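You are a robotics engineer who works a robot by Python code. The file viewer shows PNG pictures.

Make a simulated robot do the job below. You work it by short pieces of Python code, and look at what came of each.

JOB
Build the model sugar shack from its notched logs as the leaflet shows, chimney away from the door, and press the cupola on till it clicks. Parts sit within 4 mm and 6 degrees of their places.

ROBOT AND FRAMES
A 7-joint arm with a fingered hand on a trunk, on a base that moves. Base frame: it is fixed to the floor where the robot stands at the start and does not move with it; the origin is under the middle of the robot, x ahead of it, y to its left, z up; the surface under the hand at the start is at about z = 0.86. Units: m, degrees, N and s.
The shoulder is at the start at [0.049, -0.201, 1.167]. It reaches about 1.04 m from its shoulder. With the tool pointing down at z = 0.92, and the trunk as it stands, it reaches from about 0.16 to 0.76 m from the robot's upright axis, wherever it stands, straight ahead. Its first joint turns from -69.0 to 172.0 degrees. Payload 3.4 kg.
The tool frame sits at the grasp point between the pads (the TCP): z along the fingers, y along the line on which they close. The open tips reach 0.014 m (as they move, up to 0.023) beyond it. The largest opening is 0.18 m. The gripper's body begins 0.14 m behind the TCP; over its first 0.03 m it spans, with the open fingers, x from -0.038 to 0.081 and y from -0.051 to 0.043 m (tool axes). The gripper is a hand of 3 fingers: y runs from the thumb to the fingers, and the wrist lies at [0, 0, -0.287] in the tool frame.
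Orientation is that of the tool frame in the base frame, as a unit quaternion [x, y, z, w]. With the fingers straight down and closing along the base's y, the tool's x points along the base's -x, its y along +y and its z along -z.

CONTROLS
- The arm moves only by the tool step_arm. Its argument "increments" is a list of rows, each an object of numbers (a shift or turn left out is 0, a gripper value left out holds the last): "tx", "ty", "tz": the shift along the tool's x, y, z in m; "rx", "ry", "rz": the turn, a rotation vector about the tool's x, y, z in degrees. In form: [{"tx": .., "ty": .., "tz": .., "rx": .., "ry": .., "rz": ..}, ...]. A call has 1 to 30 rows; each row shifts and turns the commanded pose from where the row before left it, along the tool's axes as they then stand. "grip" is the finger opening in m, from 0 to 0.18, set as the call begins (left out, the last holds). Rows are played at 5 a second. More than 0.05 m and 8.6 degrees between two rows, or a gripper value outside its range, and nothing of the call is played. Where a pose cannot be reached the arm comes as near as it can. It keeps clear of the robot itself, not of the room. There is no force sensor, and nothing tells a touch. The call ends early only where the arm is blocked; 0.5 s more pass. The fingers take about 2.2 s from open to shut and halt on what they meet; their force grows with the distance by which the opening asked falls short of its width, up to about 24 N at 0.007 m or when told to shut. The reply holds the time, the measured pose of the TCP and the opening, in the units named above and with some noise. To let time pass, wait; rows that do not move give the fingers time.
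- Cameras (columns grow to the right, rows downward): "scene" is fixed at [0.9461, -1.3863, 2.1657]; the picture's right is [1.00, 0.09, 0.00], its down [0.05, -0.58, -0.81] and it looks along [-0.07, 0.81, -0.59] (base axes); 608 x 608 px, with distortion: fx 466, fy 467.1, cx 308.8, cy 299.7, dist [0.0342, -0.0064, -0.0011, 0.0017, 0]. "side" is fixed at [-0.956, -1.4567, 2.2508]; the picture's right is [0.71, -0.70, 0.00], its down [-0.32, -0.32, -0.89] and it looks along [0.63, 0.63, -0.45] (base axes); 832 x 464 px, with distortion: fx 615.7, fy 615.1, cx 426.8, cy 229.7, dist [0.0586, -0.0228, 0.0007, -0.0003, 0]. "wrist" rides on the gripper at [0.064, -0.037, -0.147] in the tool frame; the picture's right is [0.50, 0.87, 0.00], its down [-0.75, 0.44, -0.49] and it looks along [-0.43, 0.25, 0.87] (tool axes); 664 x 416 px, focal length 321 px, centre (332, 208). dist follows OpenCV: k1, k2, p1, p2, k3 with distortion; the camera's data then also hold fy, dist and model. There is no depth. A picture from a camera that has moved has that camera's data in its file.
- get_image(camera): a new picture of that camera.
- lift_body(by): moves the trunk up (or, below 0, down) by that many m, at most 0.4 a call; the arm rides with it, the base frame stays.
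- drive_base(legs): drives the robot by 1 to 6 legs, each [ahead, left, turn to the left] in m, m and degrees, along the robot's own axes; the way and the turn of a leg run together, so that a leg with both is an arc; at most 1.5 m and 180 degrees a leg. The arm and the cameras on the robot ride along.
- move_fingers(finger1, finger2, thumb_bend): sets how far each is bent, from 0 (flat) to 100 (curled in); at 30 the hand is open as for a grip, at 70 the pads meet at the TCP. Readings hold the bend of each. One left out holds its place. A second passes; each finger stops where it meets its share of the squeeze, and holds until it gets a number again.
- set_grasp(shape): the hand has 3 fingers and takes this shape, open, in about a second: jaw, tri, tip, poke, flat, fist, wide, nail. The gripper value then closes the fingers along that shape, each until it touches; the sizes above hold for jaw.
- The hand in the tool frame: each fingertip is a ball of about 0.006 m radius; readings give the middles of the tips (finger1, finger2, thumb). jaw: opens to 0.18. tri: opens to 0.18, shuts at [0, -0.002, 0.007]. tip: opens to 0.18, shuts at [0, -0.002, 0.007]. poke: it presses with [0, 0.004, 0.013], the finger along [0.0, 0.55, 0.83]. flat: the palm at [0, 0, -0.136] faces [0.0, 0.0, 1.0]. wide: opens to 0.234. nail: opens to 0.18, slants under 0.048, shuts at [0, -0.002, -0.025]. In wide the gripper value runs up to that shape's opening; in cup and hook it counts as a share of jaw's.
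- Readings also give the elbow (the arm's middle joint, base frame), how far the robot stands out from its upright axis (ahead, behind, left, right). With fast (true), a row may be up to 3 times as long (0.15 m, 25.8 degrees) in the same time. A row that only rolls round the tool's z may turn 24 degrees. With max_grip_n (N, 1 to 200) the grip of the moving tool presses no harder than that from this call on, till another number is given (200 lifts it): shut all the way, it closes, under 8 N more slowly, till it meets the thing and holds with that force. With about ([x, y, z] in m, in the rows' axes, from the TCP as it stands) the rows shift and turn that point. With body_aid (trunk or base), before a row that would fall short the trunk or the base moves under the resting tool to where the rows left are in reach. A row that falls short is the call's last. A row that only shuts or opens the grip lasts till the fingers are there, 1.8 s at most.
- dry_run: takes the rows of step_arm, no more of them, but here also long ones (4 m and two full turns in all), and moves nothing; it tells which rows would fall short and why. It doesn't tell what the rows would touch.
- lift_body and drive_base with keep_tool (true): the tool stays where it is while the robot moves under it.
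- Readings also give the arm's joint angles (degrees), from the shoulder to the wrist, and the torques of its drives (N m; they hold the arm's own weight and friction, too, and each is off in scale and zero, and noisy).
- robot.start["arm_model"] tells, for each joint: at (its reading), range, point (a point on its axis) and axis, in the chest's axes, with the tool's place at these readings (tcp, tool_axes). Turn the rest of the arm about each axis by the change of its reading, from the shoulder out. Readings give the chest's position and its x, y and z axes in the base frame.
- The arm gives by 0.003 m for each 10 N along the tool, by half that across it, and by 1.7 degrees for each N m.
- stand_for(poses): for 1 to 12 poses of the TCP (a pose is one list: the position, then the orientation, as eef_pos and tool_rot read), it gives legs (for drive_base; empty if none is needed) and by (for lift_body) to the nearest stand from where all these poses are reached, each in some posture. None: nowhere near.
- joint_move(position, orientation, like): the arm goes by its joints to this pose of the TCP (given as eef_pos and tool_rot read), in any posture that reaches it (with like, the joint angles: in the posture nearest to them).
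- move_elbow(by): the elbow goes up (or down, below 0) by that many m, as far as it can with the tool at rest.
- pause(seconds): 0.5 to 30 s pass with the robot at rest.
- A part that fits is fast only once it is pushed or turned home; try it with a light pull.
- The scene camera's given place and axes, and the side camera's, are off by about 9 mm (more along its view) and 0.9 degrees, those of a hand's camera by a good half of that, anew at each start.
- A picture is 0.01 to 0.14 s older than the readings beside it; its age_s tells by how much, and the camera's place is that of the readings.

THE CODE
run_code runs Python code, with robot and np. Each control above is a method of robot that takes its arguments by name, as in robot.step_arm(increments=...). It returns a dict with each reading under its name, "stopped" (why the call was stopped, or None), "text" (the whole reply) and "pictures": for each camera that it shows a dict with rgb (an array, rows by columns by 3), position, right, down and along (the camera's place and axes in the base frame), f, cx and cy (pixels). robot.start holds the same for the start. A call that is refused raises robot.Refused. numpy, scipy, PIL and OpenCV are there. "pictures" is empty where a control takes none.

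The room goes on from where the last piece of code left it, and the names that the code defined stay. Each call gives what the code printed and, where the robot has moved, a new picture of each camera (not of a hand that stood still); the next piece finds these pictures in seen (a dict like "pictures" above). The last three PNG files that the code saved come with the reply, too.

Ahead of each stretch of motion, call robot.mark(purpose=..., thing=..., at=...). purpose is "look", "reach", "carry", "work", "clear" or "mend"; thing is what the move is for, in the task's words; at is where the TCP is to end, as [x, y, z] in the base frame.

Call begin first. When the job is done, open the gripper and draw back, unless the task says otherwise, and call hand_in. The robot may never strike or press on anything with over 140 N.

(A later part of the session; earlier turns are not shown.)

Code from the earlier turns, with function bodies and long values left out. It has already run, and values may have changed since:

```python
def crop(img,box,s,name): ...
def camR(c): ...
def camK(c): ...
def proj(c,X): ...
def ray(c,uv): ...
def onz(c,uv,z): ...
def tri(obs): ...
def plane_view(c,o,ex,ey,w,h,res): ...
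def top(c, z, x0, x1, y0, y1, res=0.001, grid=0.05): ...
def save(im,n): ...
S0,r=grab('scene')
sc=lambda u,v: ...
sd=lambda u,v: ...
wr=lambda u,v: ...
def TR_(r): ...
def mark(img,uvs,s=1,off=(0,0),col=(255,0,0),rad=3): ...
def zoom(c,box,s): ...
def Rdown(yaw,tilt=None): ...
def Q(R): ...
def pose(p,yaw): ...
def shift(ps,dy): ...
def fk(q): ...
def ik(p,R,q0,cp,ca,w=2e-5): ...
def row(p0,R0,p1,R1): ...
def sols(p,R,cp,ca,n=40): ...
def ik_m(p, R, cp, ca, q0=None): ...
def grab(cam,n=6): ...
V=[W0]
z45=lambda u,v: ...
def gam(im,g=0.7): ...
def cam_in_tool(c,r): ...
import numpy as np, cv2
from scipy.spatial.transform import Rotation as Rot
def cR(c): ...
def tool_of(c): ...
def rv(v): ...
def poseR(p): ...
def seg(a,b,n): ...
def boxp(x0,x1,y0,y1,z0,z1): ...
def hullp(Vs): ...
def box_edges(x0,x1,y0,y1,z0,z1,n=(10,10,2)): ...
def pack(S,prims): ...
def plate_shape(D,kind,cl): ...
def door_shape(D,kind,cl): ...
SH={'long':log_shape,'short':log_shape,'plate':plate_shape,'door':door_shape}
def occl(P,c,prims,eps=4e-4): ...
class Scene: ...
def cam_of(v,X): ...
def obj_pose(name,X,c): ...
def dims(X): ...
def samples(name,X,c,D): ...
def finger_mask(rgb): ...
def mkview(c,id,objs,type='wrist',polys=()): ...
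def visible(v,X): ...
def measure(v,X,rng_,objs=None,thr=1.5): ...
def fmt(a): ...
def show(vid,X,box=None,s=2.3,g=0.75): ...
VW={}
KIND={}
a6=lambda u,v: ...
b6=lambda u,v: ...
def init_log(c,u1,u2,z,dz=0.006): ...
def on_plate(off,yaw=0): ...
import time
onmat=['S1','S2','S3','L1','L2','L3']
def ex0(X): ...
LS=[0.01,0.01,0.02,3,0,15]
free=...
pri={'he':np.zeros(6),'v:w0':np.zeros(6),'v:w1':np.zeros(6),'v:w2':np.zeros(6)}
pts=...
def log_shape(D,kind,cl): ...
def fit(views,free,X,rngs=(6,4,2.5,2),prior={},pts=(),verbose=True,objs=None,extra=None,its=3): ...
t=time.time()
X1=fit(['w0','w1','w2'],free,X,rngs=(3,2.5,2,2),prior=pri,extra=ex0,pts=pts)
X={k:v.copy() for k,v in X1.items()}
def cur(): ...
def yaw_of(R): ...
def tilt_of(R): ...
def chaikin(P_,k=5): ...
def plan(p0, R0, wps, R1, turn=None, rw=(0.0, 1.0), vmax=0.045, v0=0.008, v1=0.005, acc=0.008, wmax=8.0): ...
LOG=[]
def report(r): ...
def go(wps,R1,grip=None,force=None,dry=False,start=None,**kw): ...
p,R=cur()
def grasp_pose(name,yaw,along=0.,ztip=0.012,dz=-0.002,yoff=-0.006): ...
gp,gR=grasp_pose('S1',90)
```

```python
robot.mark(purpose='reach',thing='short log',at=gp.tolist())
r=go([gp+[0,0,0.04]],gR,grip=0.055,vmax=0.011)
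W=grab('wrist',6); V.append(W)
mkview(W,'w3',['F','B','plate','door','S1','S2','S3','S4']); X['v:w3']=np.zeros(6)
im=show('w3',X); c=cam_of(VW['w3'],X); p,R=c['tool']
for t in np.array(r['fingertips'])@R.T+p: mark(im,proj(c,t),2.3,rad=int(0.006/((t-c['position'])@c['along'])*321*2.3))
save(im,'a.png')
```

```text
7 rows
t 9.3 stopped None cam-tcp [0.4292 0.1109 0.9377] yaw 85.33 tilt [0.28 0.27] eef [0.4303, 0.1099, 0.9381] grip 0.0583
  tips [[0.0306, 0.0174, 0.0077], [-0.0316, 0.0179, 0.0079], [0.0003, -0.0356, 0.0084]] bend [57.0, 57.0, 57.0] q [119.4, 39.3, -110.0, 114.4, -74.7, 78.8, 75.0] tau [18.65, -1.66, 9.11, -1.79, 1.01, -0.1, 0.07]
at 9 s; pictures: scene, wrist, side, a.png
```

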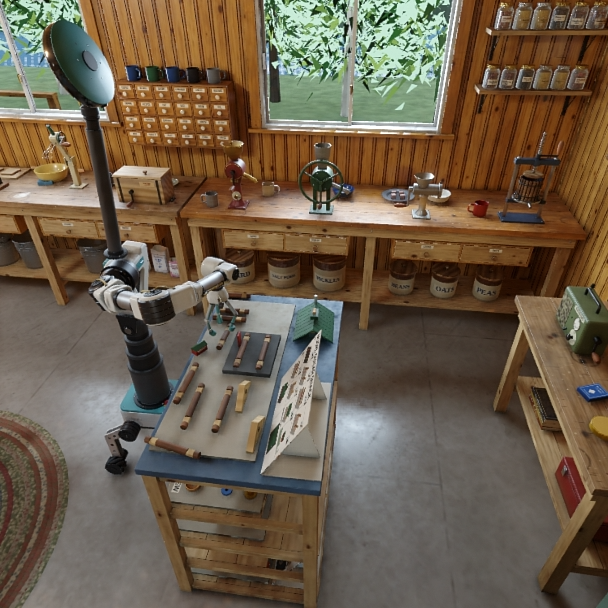

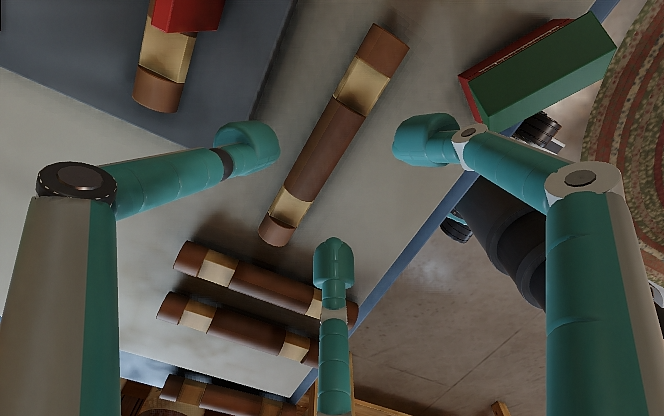

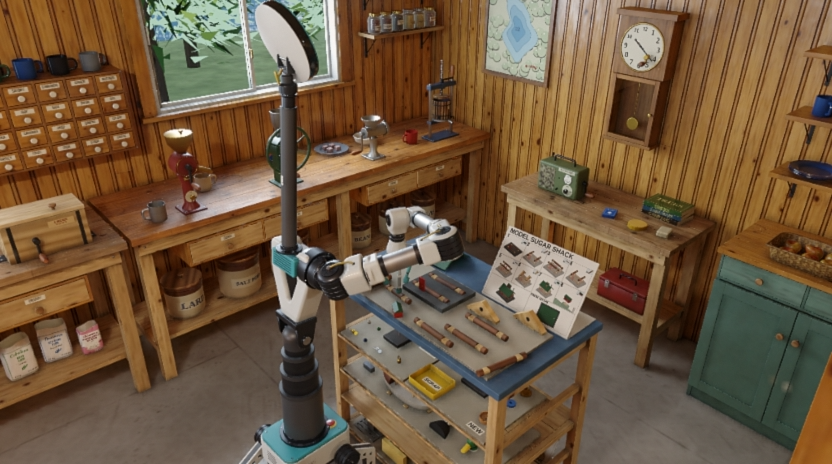

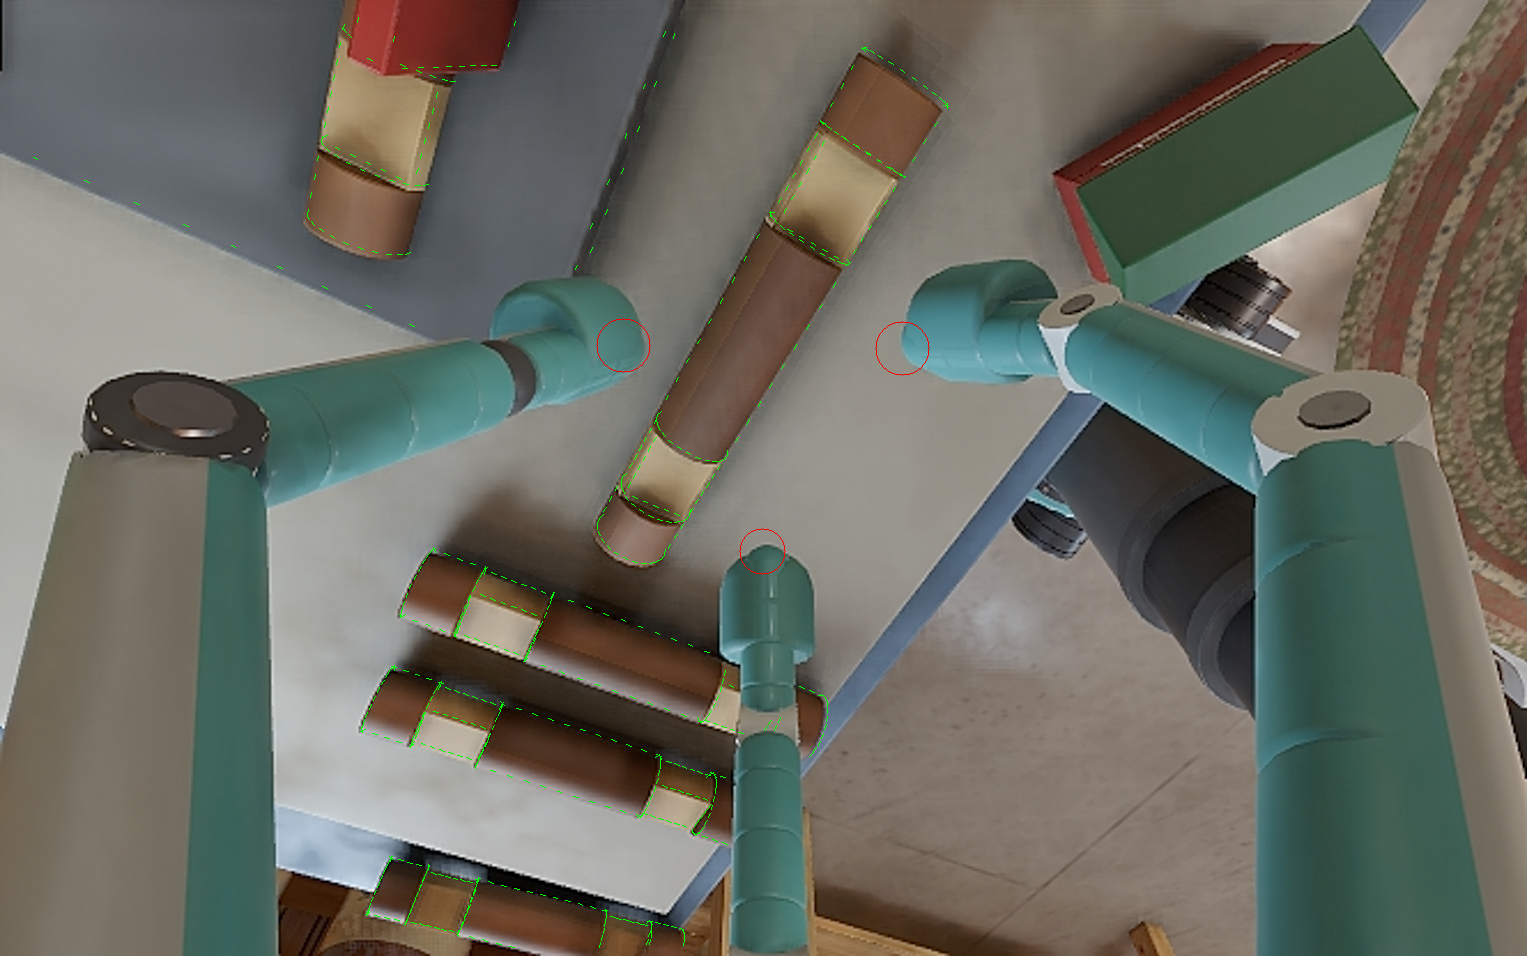

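```python
LF2=[(0,300),(30,160),(120,155),(215,145),(240,160),(235,185),(125,225),(122,416),(0,416)]
RF2=[(664,300),(628,158),(560,155),(480,118),(448,130),(455,172),(540,218),(540,416),(664,416)]
MF2=[(316,280),(352,280),(354,416),(315,416)]
FP=[LF2,RF2,MF2]
mkview(V[3],'w3',['F','B','plate','door','S1','S2','S3','S4'],polys=FP)
def fing(X):
    c=cam_of(VW['w3'],X); p,R=c['tool']
    q=np.array([[-0.866*r_,0.5*r_,z_] for r_,z_ in [(0.036,0.008),(0.096,0.007),(0.065,-0.055)]])@R.T+p
    return (proj(c,q)[:,0]-333.5)/0.6
def ex1(X): return np.r_[ex0(X),fing(X)]
free['v:w3']=[0.0004]*3+[0.05]*3; pri['v:w3']=np.zeros(6)
for k in onmat+['L4']: X[k][5]=0
X1=fit(['w0','w1','w2','w3'],free,X,rngs=(4,3,2,2),prior=pri,extra=ex1,pts=pts); print(fing(X1))
im=show('w3',X1,(110,0,470,330),4); c=cam_of(VW['w3'],X1); p,R=c['tool']
for t in np.array(r['fingertips'])@R.T+p: mark(im,proj(c,t),4,(110,0),rad=int(0.006/((t-c['position'])@c['along'])*321*4))
save(im,'a.png')
```

```text
w0 L1:139/0.15 L2:110/0.11 L3:117/0.17 L4:144/0.19 F:85/0.14 B:107/0.16 plate:109/0.12 door:44/0.09 S1:81/0.15
w1 L1:146/0.15 L2:139/0.12 L3:127/0.16 L4:76/0.16 F:80/0.13 B:90/0.14 plate:107/0.10 door:39/0.14 S1:136/0.18 S2:115/0.13 S3:63/0.11
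w2 F:35/0.28 plate:22/0.25 door:1/0.09 S1:155/0.22 S2:153/0.14 S3:153/0.14 S4:141/0.20
w3 F:48/0.32 plate:20/0.15 door:13/0.14 S1:154/0.30 S2:107/0.20 S3:138/0.20 S4:102/0.21
pts [0.5, 0.9, 0.1, 0.5]
he [0.0000 0.0003 -0.0001 0.18 -0.17 0.46] +- [0.0011 0.0003 0.0034 0.05 0.06 0.24]
v:w0 [-0.0007 -0.0033 -0.0005 0.11 0.02 -0.10] +- [0.0010 0.0007 0.0004 0.05 0.06 0.05]
v:w1 [0.0001 0.0003 0.0004 -0.04 0.01 0.03] +- [0.0004 0.0004 0.0003 0.04 0.04 0.04]
v:w2 [0.0002 0.0005 0.0002 0.03 0.00 -0.01] +- [0.0003 0.0003 0.0003 0.04 0.05 0.03]
plate [0.5770 0.0177 0.8951 87.90 0.00 0.00] +- [0.0006 0.0015 0.0035 0.25 0.00 0.00]
doff [0.0347 0.0625 0.0000] +- [0.0003 0.0002 0.0000]
S1 [0.4364 0.1092 0.8872 84.66 0.00 -7.19] +- [0.0004 0.0010 0.0035 0.25 0.00 0.90]
S2 [0.4269 0.2348 0.8871 -2.02 0.00 -3.10] +- [0.0008 0.0012 0.0035 0.26 0.00 0.71]
S3 [0.4290 0.2951 0.8872 -1.84 0.00 -2.79] +- [0.0011 0.0013 0.0035 0.27 0.00 0.65]
L1 [0.3569 -0.1696 0.8871 85.60 0.00 -5.71] +- [0.0010 0.0006 0.0035 0.25 0.00 2.78]
L2 [0.4152 -0.2784 0.8871 87.88 0.00 2.03] +- [0.0015 0.0007 0.0035 0.25 0.00 4.42]
L3 [0.5260 -0.2824 0.8871 87.92 0.00 -20.76] +- [0.0016 0.0011 0.0035 0.26 0.00 3.05]
S4 [0.4079 0.4318 0.8757 -0.23 -0.80 62.14] +- [0.0016 0.0016 0.0035 0.54 0.32 2.44]
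L4 [0.4005 -0.4599 0.8872 -13.64 0.02 6.34] +- [0.0022 0.0009 0.0035 0.26 0.34 1.35]
d:R [0.0119] +- [0.0000]
d:nw [0.0122] +- [0.0000]
d:h [0.0056] +- [0.0001]
d:sL [0.0703] +- [0.0001]
d:sS [0.0453] +- [0.0001]
d:ov [0.0301] +- [0.0001]
d:pl [0.1197] +- [0.0003]
d:pw [0.0952] +- [0.0002]
d:pt [0.0194] +- [0.0004]
d:dl [0.0153] +- [0.0002]
d:dh [0.0577] +- [0.0004]
d:sz [0.0006] +- [0.0002]
d:dw [0.0029] +- [0.0001]
v:w3 [-0.0003 -0.0008 -0.0005 -0.01 0.01 -0.02] +- [0.0003 0.0003 0.0003 0.04 0.04 0.03]
[-0.66991756  0.17744365 -0.18916905]
at 9 s; pictures: a.png
```

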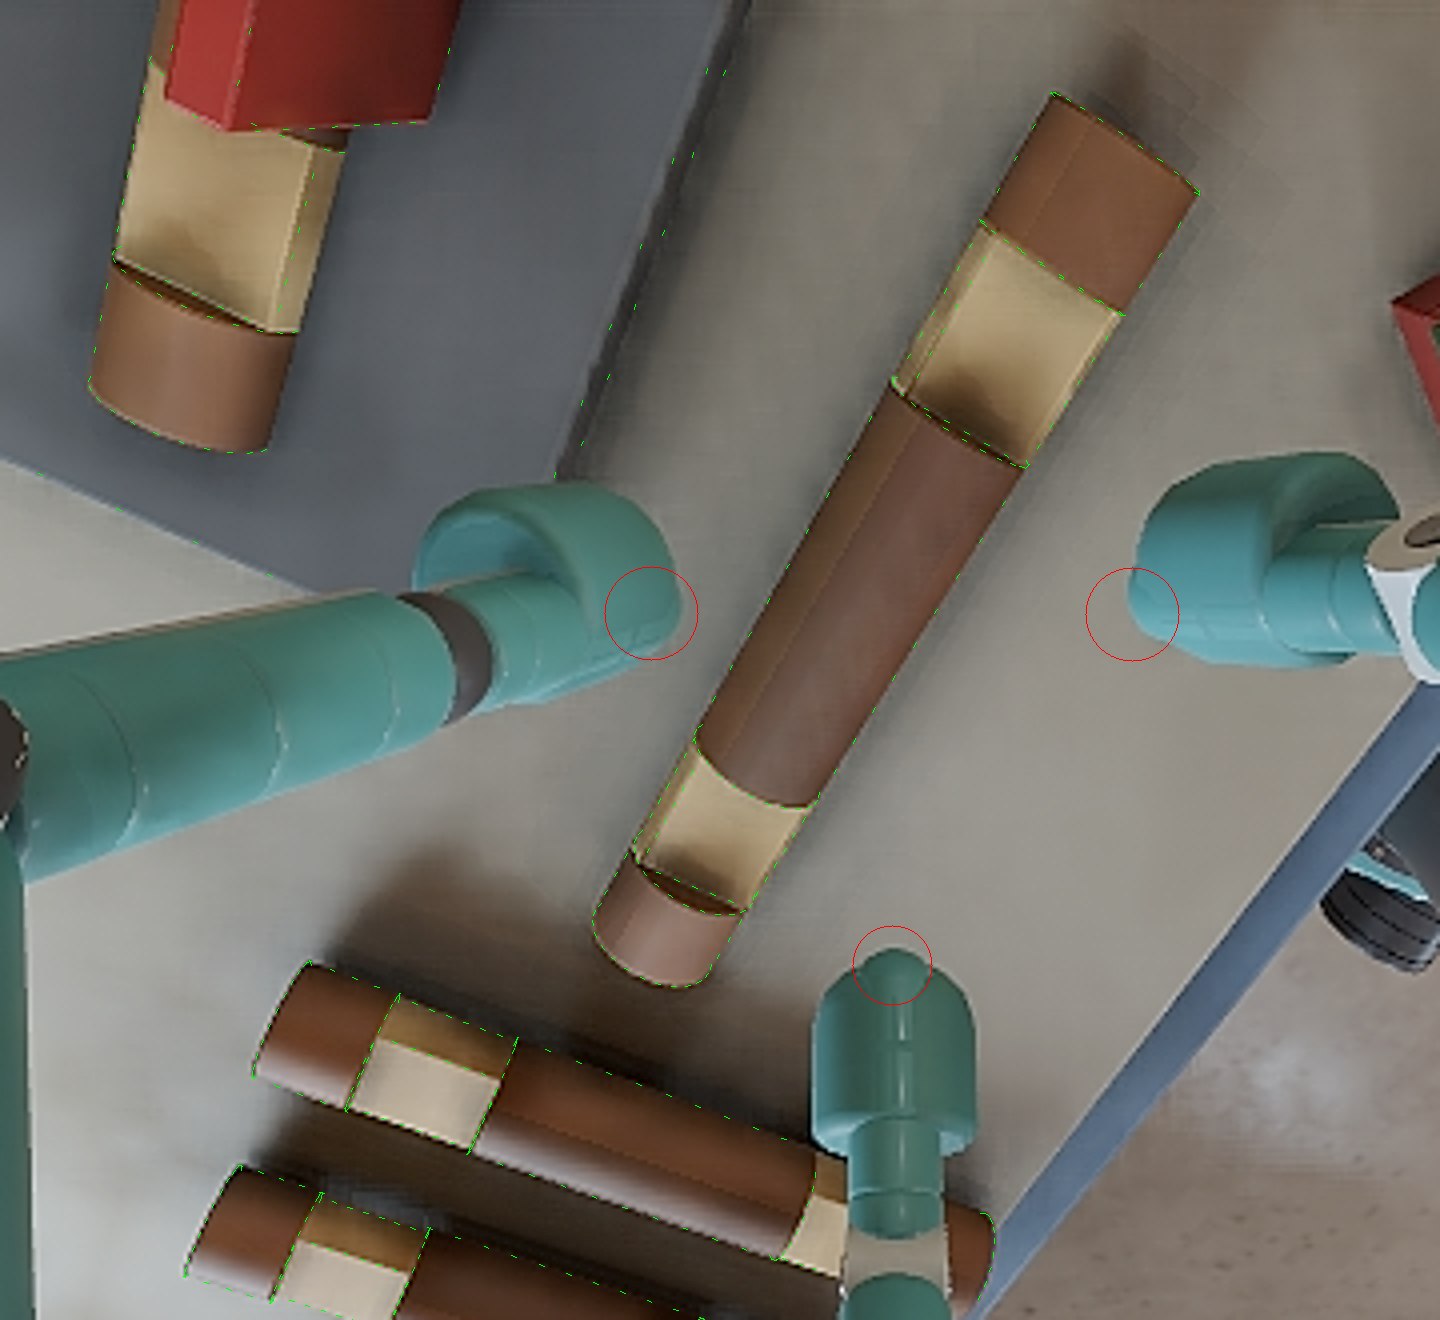

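```python
X={k:v.copy() for k,v in X1.items()}
gp,gR=grasp_pose('S1',90,ztip=0.008,dz=-0.001); print(gp)
robot.mark(purpose='reach',thing='short log',at=gp.tolist())
r=go([gp],gR,vmax=0.015,v1=0.003,acc=0.003)
W=grab('wrist',6); V.append(W)
mkview(W,'w4',['F','B','plate','door','S1','S2','S3'],polys=FP); X['v:w4']=np.zeros(6)
Xt=fit(['w4'],{'v:w4':[0.003]*3+[0.3]*3},X,rngs=(5,3,2))
save(show('w4',Xt),'a.png')
```

```text
[0.43045095 0.10976449 0.89415025]
5 rows
t 10.9 stopped None cam-tcp [0.4309 0.1118 0.8943] yaw 84.22 tilt [-0.12 -0.18] eef [0.4311, 0.1113, 0.8923] grip 0.0542
  tips [[0.0302, 0.017, 0.0079], [-0.0306, 0.0174, 0.008], [-0.0001, -0.0346, 0.0082]] bend [58.0, 58.0, 58.0] q [117.1, 38.1, -113.4, 115.0, -78.9, 74.6, 77.8] tau [18.98, -2.1, 9.16, -1.2, 1.03, -0.15, 0.1]
w4 F:45/0.31 plate:12/0.14 door:14/0.29 S1:18/1.28 S2:109/0.20 S3:127/0.24
v:w4 [-0.0001 -0.0017 -0.0012 0.04 0.09 0.10] +- [0.0001 0.0001 0.0002 0.06 0.07 0.04]
at 11 s; pictures: scene, wrist, side, a.png
```

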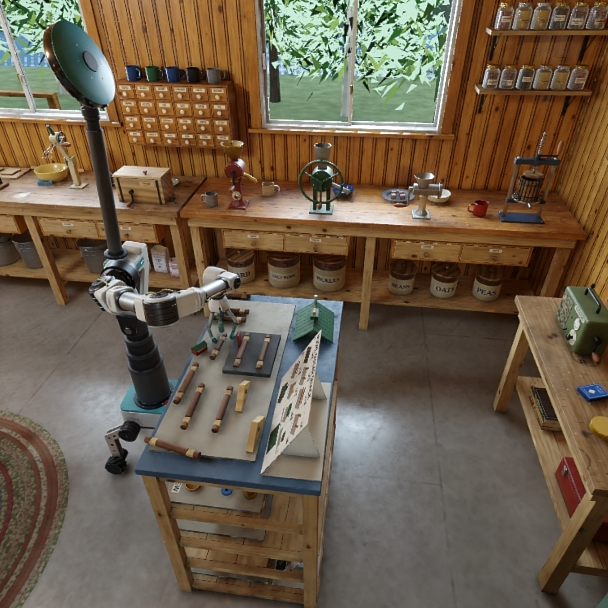

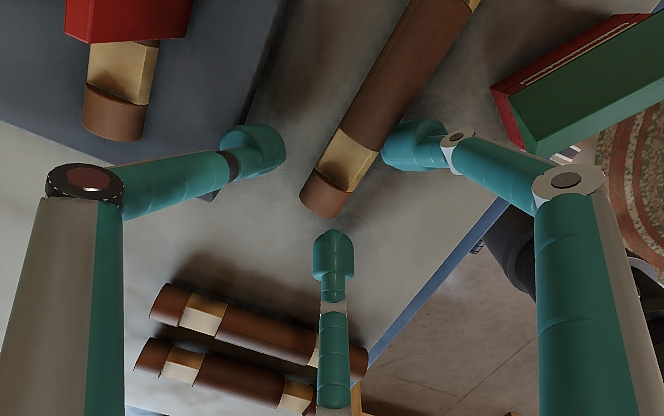

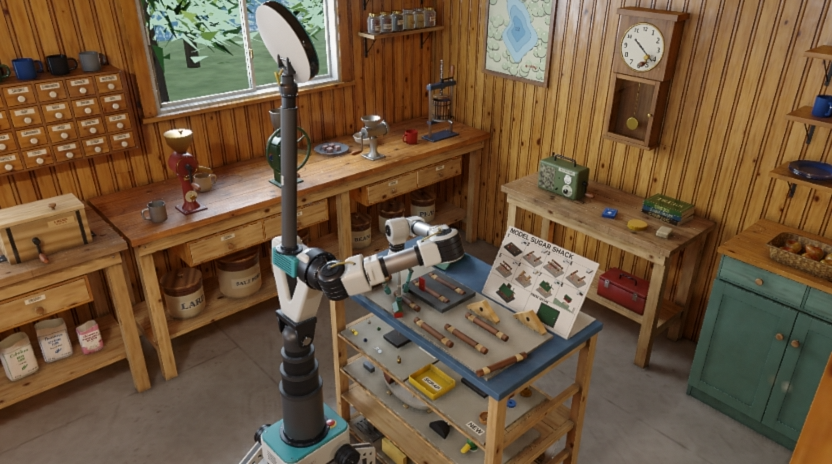

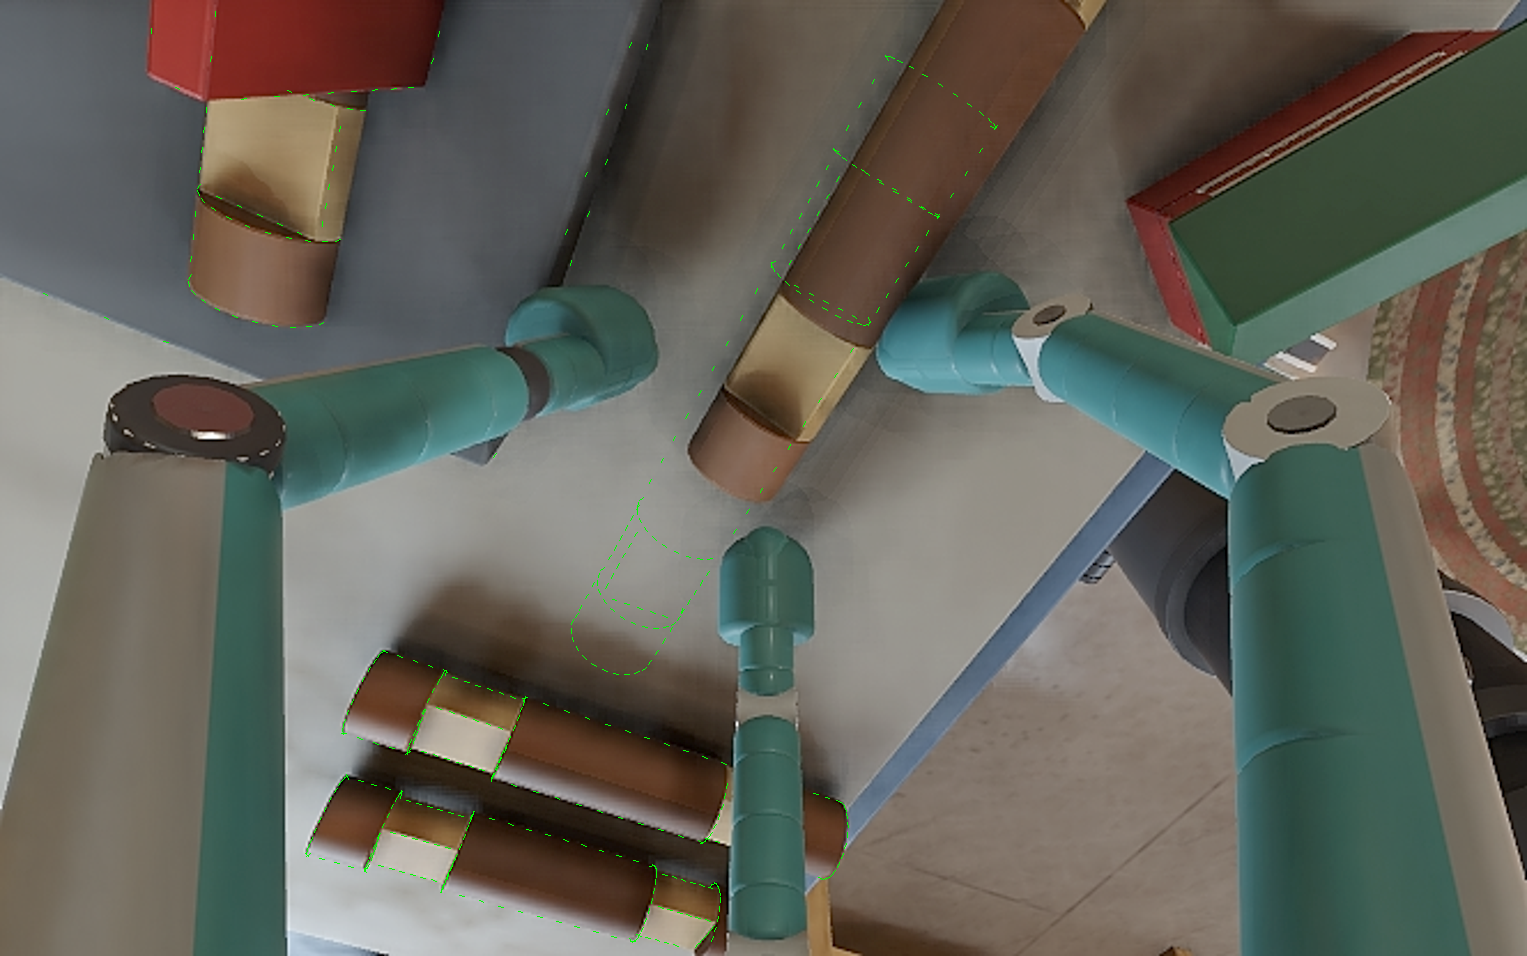

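```python
W2=grab('wrist',4); print(np.abs(W2['rgb'].astype(int)-V[4]['rgb']).mean(), W2['position'])
X['v:w4']=Xt['v:w4'].copy()
c=cam_of(VW['w4'],X)
A,B=onz(c,[wr(795,365),wr(1020,0)],0.8925); print(A,B)
X['S1old']=X['S1'].copy()
d=(A-B)/np.linalg.norm(A-B); X['S1'][:2]=(A-d*0.0453)[:2]; X['S1'][3]=np.degrees(np.arctan2(d[1],d[0])); X['S1'][5]=0
Xt=fit(['w4'],{'S1':[0.01,0.01,0.005,5,3,20]},X,rngs=(10,6,3,2),objs=['S1'])
p,R=c['tool']; print('in tool',R.T@(Xt['S1'][:3]-p),X['S1old'])
save(show('w4',Xt,(180,0,520,320),4),'a.png')
S3=grab('scene',8); D3=grab('side',8)
save(np.hstack([gam(zoom(S3,(180,280,270,380),9)),gam(zoom(S0,(180,280,270,380),9))]),'b.png')
save(gam(zoom(D3,(350,240,480,330),10)),'c.png')
```

```text
3.1642350652610443 [0.4604 0.0444 1.0415]
[0.43251569 0.0912327  0.8925    ] [0.4254006  0.01712418 0.8925    ]
w4 S1:76/0.23
S1 [0.4265 0.0477 0.8867 84.37 -0.21 15.82] +- [0.0001 0.0001 0.0004 0.14 0.41 2.01]
in tool [ 0.06248345 -0.00194138  0.00643625] [ 0.4364249   0.109206    0.88715025 84.6590243   0.         -7.18694947]
at 11 s; pictures: a.png, b.png, c.png
```

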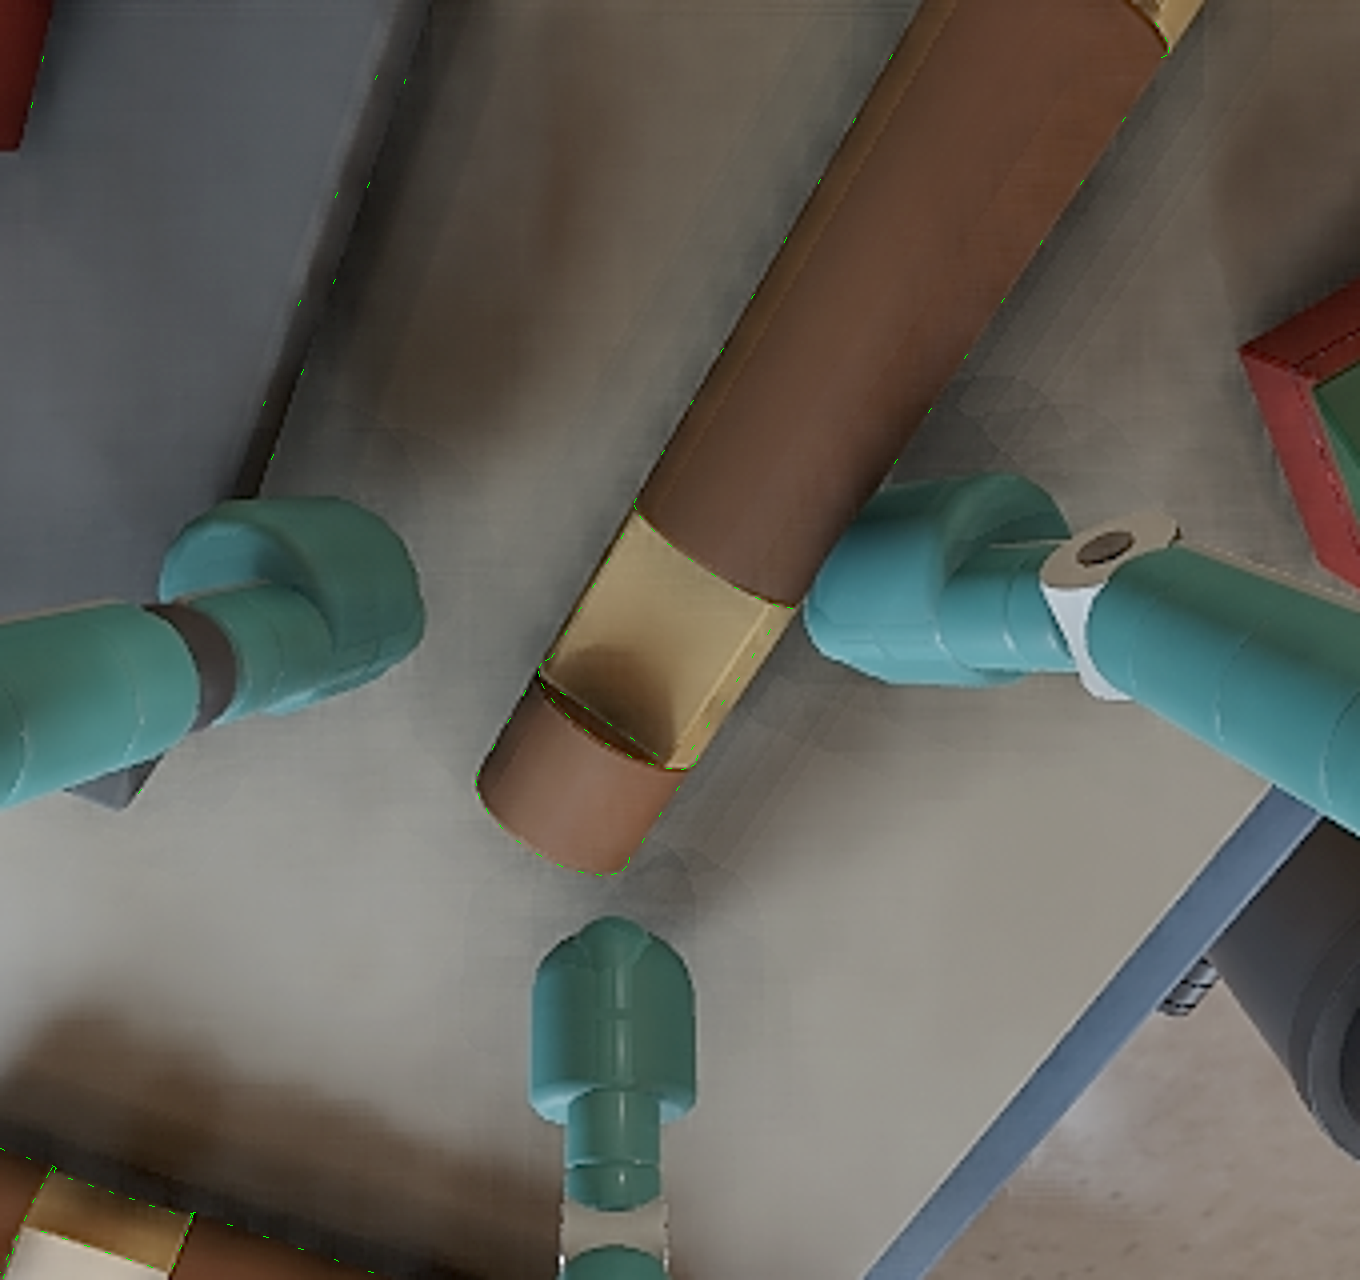

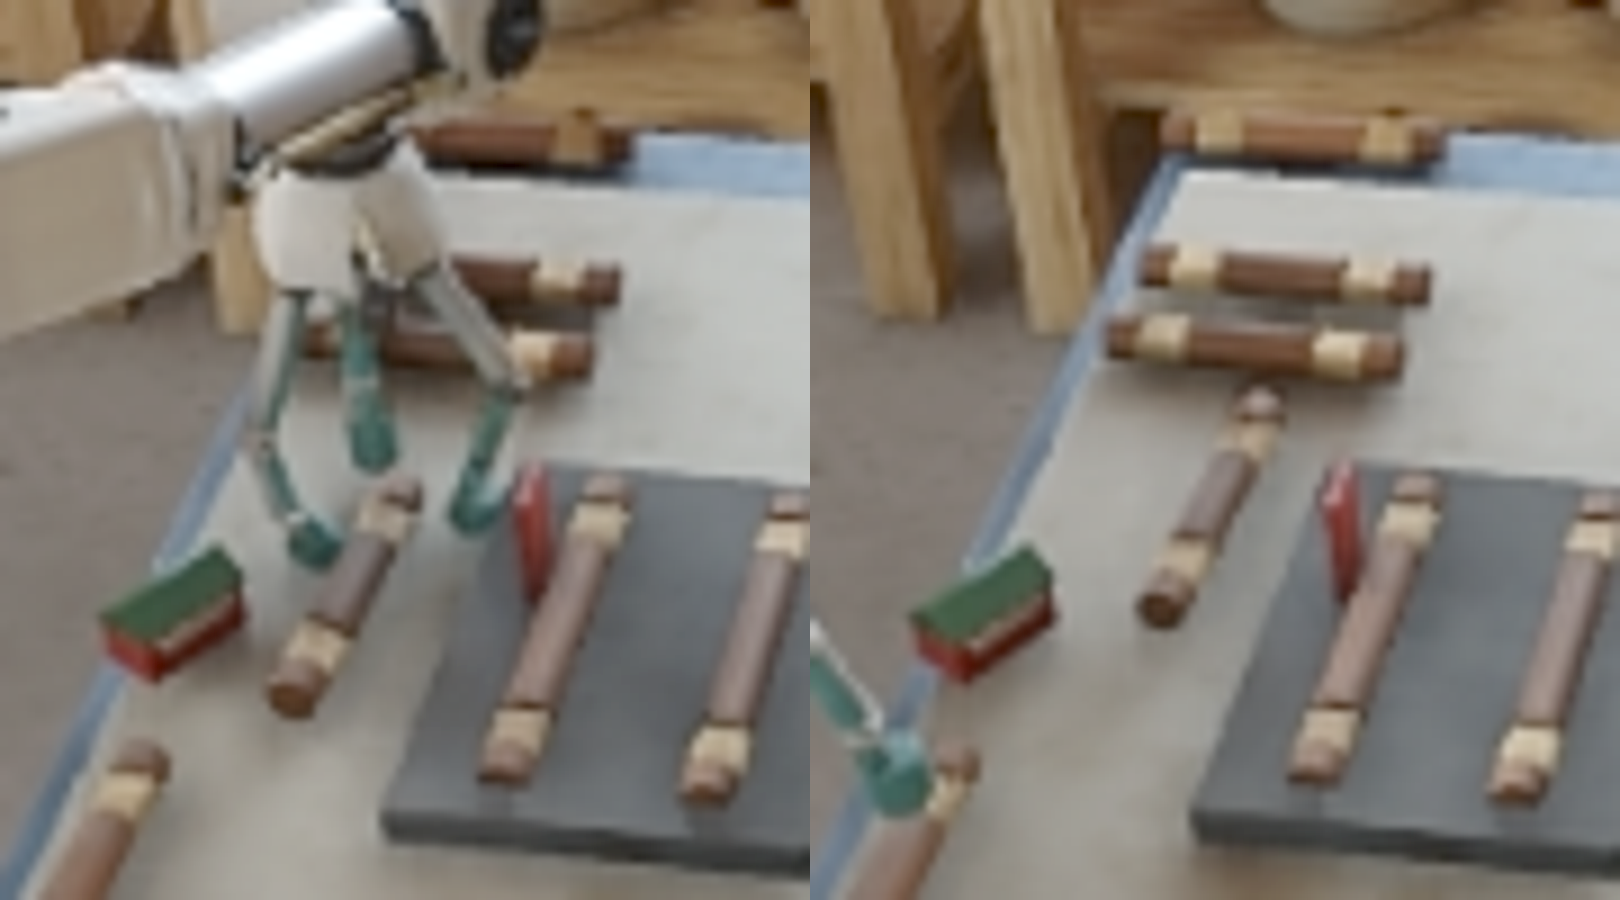

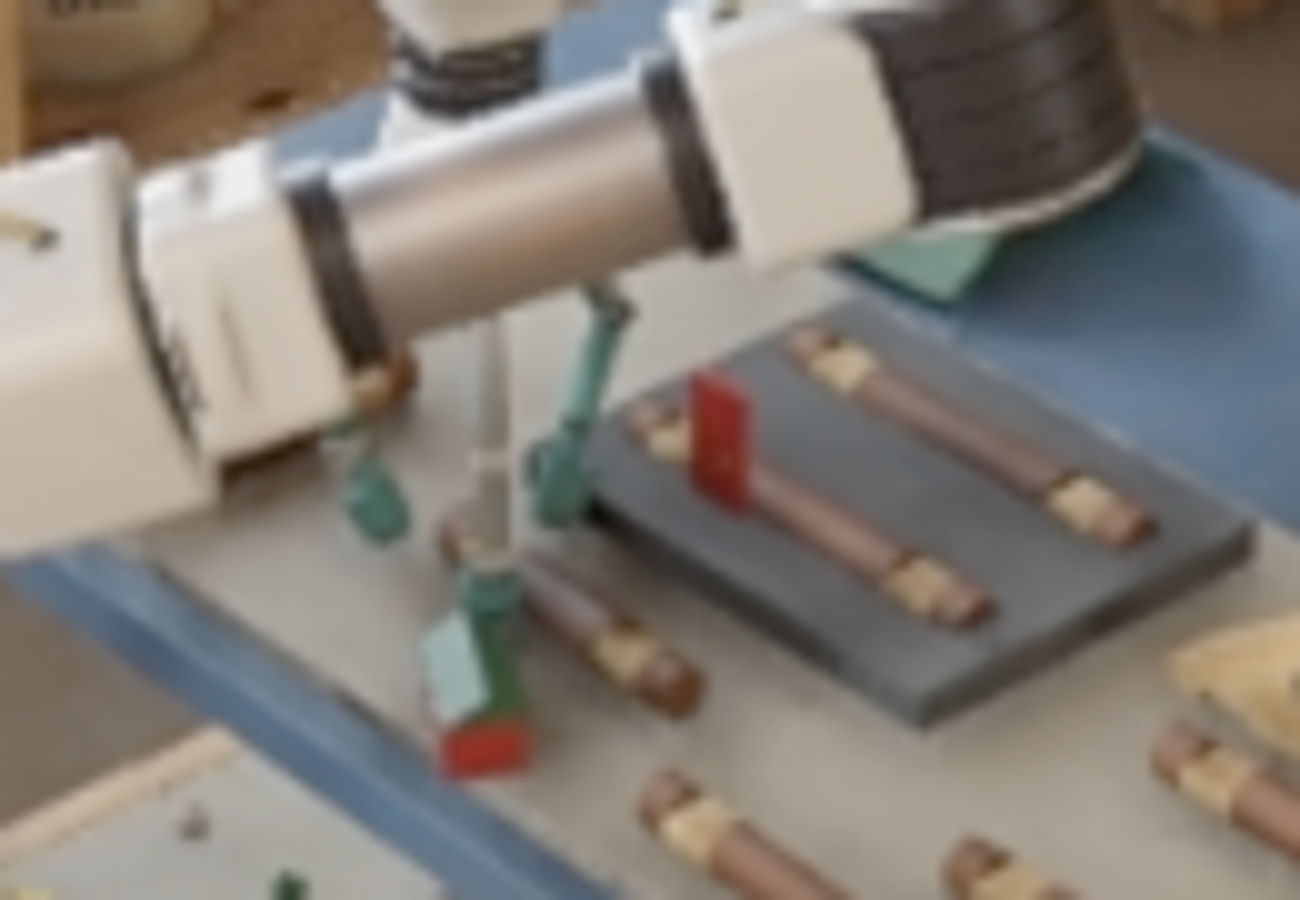

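```python
X['S1']=Xt['S1'].copy()
for k in ('w0','w1','w2','w3'): VW[k]['objs']=[('S1old' if o_=='S1' else o_) for o_ in VW[k]['objs']]
KIND['S1old']='short'
c1,c2,c3,c4=[cam_of(VW[k],X) for k in ('w1','w2','w3','w4')]
for nm,ob in dict(eaveN=[(c1,z45(922,310)),(c2,wr(1043,140)),(c3,wr(1078,186)),(c4,wr(1170,221))],ridgeN=[(c1,z45(1003,308)),(c2,wr(1068,200)),(c3,wr(1124,268)),(c4,wr(1236,324))],
   eave2N=[(c1,z45(1047,260)),(c2,wr(1074,243))],eaveF=[(c1,z45(863,135)),(c2,wr(1247,38)),(c3,wr(1359,27))],ridgeF=[(c1,z45(951,117)),(c2,wr(1283,100)),(c3,wr(1418,109))],
   baseN=[(c2,wr(1030,135)),(c3,wr(1054,174)),(c4,wr(1127,201))],baseF=[(c1,z45(843,105)),(c2,wr(1197,50)),(c3,wr(1272,45)),(c4,wr(1410,33))]).items():
    a,e=tri(ob); print(nm,np.round(a,4),e)
save(gam(zoom(V[4],(470,0,664,180),7)),'a.png'); save(gam(zoom(V[1],(440,130,520,210),12)),'b.png')
```

```text
eaveN [0.3836 0.0361 0.9008] [array([-0.2,  0. ]), array([ 0.4, -0.1]), array([-0.7,  0.4]), array([0.3, 0.4])]
ridgeN [0.3693 0.0464 0.9138] [array([-0.1,  0.1]), array([ 1.6, -0. ]), array([-1.3, -0.3]), array([-1.1,  0.8])]
eave2N [0.3539 0.0559 0.901 ] [array([-0.2,  0. ]), array([0.1, 0.2])]
eaveF [ 0.35   -0.0147  0.9023] [array([ 0.4, -0.1]), array([ 0. , -0.2]), array([-0.2, -0.6])]
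ridgeF [ 0.3341 -0.0052  0.9138] [array([-0.3,  0.1]), array([0. , 0.1]), array([0.2, 0.6])]
baseN [0.3793 0.0349 0.8726] [array([-0.2,  0.3]), array([-0.1, -0.2]), array([ 0.5, -0.2])]
baseF [ 0.3497 -0.0114  0.8757] [array([-0.4, -0. ]), array([-1.2,  0.2]), array([ 0.2, -0.2]), array([2. , 0.8])]
at 11 s; pictures: a.png, b.png
```

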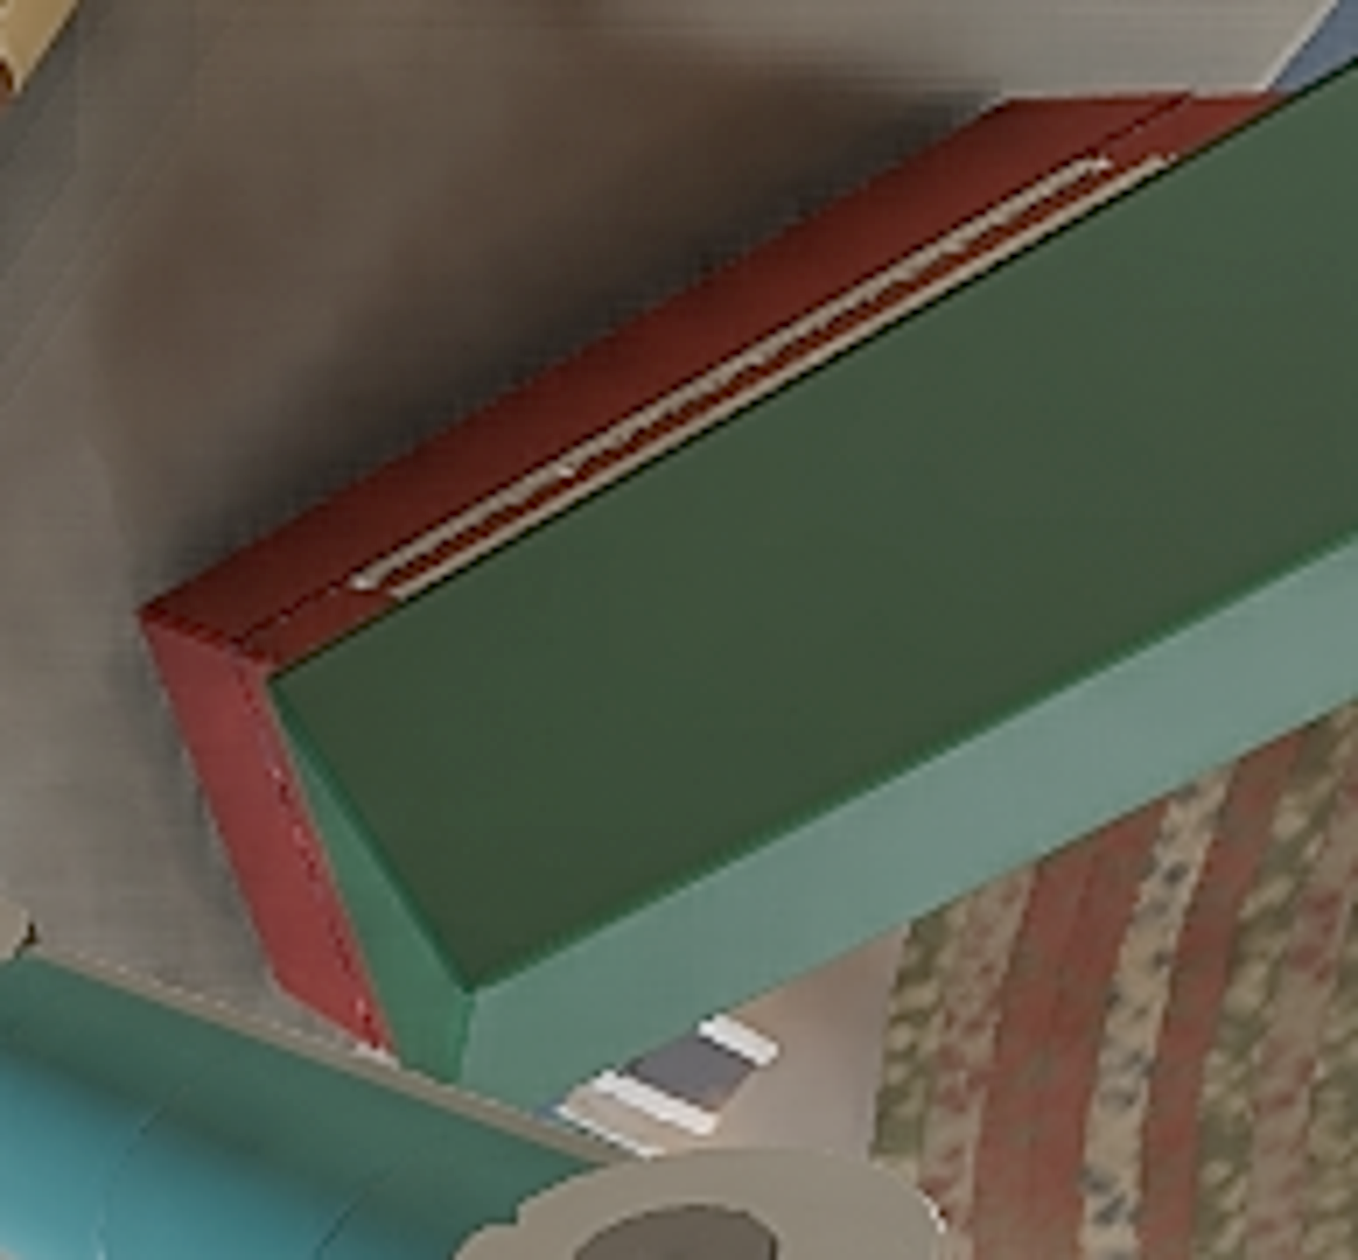

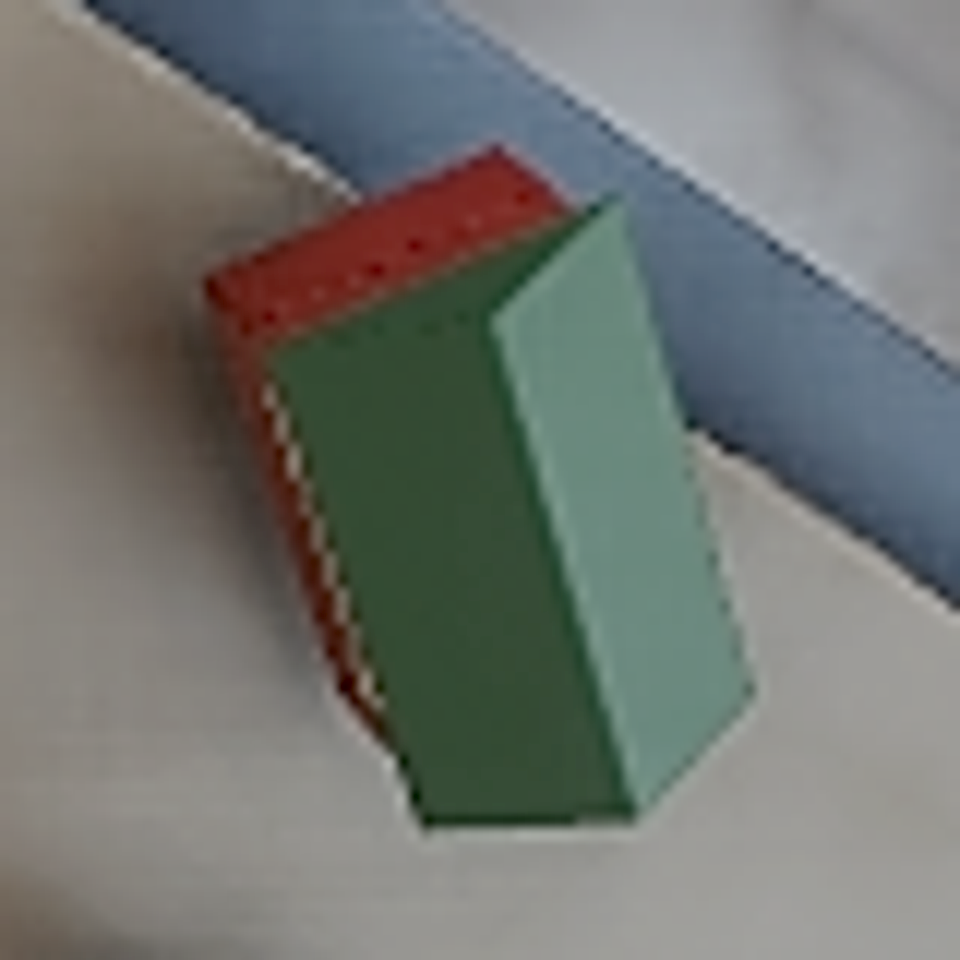

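```python
def in_tool_ray(vid,uv,X):
    c=cam_of(VW[vid],X); p,R=c['tool']; return R.T@(c['position']-p), R.T@ray(c,uv)[0]
def on_plane(vid,uv,n,d,X):
    o_,v_=in_tool_ray(vid,uv,X); n=np.array(n); t=(d-o_@n)/(v_@n); return o_+t*v_
n1=np.array([0.5,-0.866,0]); e1=np.array([0.866,0.5,0])
for vid,L_ in [('w4',dict(knuckle=(1301,413),dip=(1048,314))),('w2',dict(knuckle=(1452,393),dip=(1299,210)))]:
    for k,uv in L_.items():
        for d in (0.007,0.009):
            q=on_plane(vid,wr(*uv),n1,d,X); print(vid,k,d,'r %.4f z %.4f'%(q@e1,q[2]))
for k,uv in dict(nose=(877,350),low1=(895,305),low2=(925,283),rim=(990,274),rimb=(1028,300),inn=(920,388),inn2=(1000,393)).items():
    for d in (0,):
        q=on_plane('w4',wr(*uv),n1,d,X); print(k,'r %.4f z %.4f'%(q@e1,q[2]))
save(gam(zoom(V[4],(370,100,500,200),10)),'a.png')
```

```text
w4 knuckle 0.007 r 0.0698 z -0.0755
w4 knuckle 0.009 r 0.0687 z -0.0780
w4 dip 0.007 r 0.0598 z -0.0236
w4 dip 0.009 r 0.0590 z -0.0280
w2 knuckle 0.007 r 0.0797 z -0.0819
w2 knuckle 0.009 r 0.0782 z -0.0842
w2 dip 0.007 r 0.0958 z -0.0318
w2 dip 0.009 r 0.0938 z -0.0358
nose r 0.0299 z 0.0177
low1 r 0.0382 z 0.0398
low2 r 0.0474 z 0.0437
rim r 0.0604 z 0.0264
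rimb r 0.0619 z 0.0022
inn r 0.0351 z -0.0117
inn2 r 0.0470 z -0.0284
at 11 s; pictures: a.png
```

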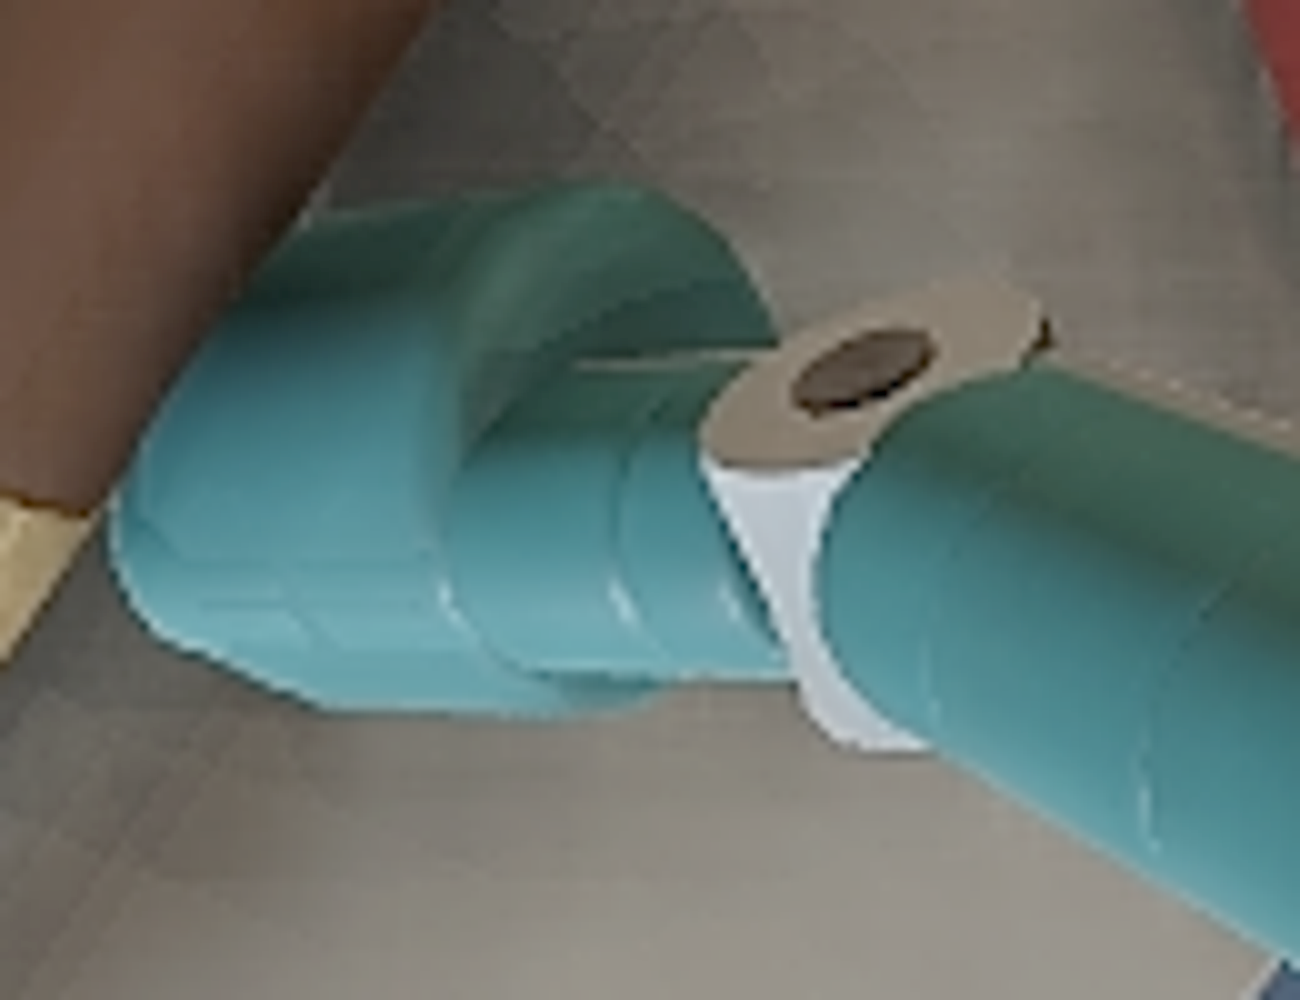

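```python
gp,gR=grasp_pose('S1',90,ztip=0.008,dz=0.001,yoff=-0.0085); p,R=cur(); print(gp)
robot.mark(purpose='mend',thing='short log',at=gp.tolist())
r=go([p+[0,0,0.02],p+[0,0,0.042],gp+[0,0,0.042],gp+[0,0,0.02],gp],gR,vmax=0.018,v0=0.006,v1=0.003,acc=0.003)
def newview(id,objs,polys=None,n=5):
    W=grab('wrist',n); V.append(W); mkview(W,id,objs,polys=FP if polys is None else polys); X['v:'+id]=np.zeros(6); return W
VS=[0.002]*3+[0.15]*3
newview('w5',['F','B','plate','door','S1','S2','S3'])
Xt=fit(['w5'],{'v:w5':VS,'S1':[0.003,0.003,0.0005,3,0,20]},X,rngs=(6,4,3,2))
c=cam_of(VW['w5'],Xt); p,R=c['tool']; print('in tool',R.T@(Xt['S1'][:3]-p))
save(show('w5',Xt),'a.png')
```

```text
[0.41808461 0.04851741 0.89568507]
11 rows
t 13.6 stopped None cam-tcp [0.4183 0.0484 0.8947] yaw 84.23 tilt [-0.15 -0.17] eef [0.4197, 0.0459, 0.8947] grip 0.0542
  tips [[0.0302, 0.017, 0.0079], [-0.0306, 0.0174, 0.008], [-0.0001, -0.0346, 0.0082]] bend [58.0, 58.0, 58.0] q [117.5, 49.1, -114.3, 119.6, -81.4, 77.0, 72.2] tau [17.13, -2.69, 8.86, -0.67, 0.99, -0.15, 0.14]
w5 F:6/0.12 plate:23/0.15 door:31/0.22 S1:150/0.28 S2:128/0.32 S3:44/0.25
v:w5 [-0.0001 -0.0015 -0.0003 -0.01 -0.01 0.04] +- [0.0001 0.0001 0.0002 0.04 0.07 0.04]
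S1 [0.4261 0.0484 0.8866 84.23 -0.21 26.89] +- [0.0001 0.0001 0.0002 0.07 0.00 0.83]
in tool [-0.00229015 -0.00776928  0.00774064]
at 14 s; pictures: scene, wrist, side, a.png
```

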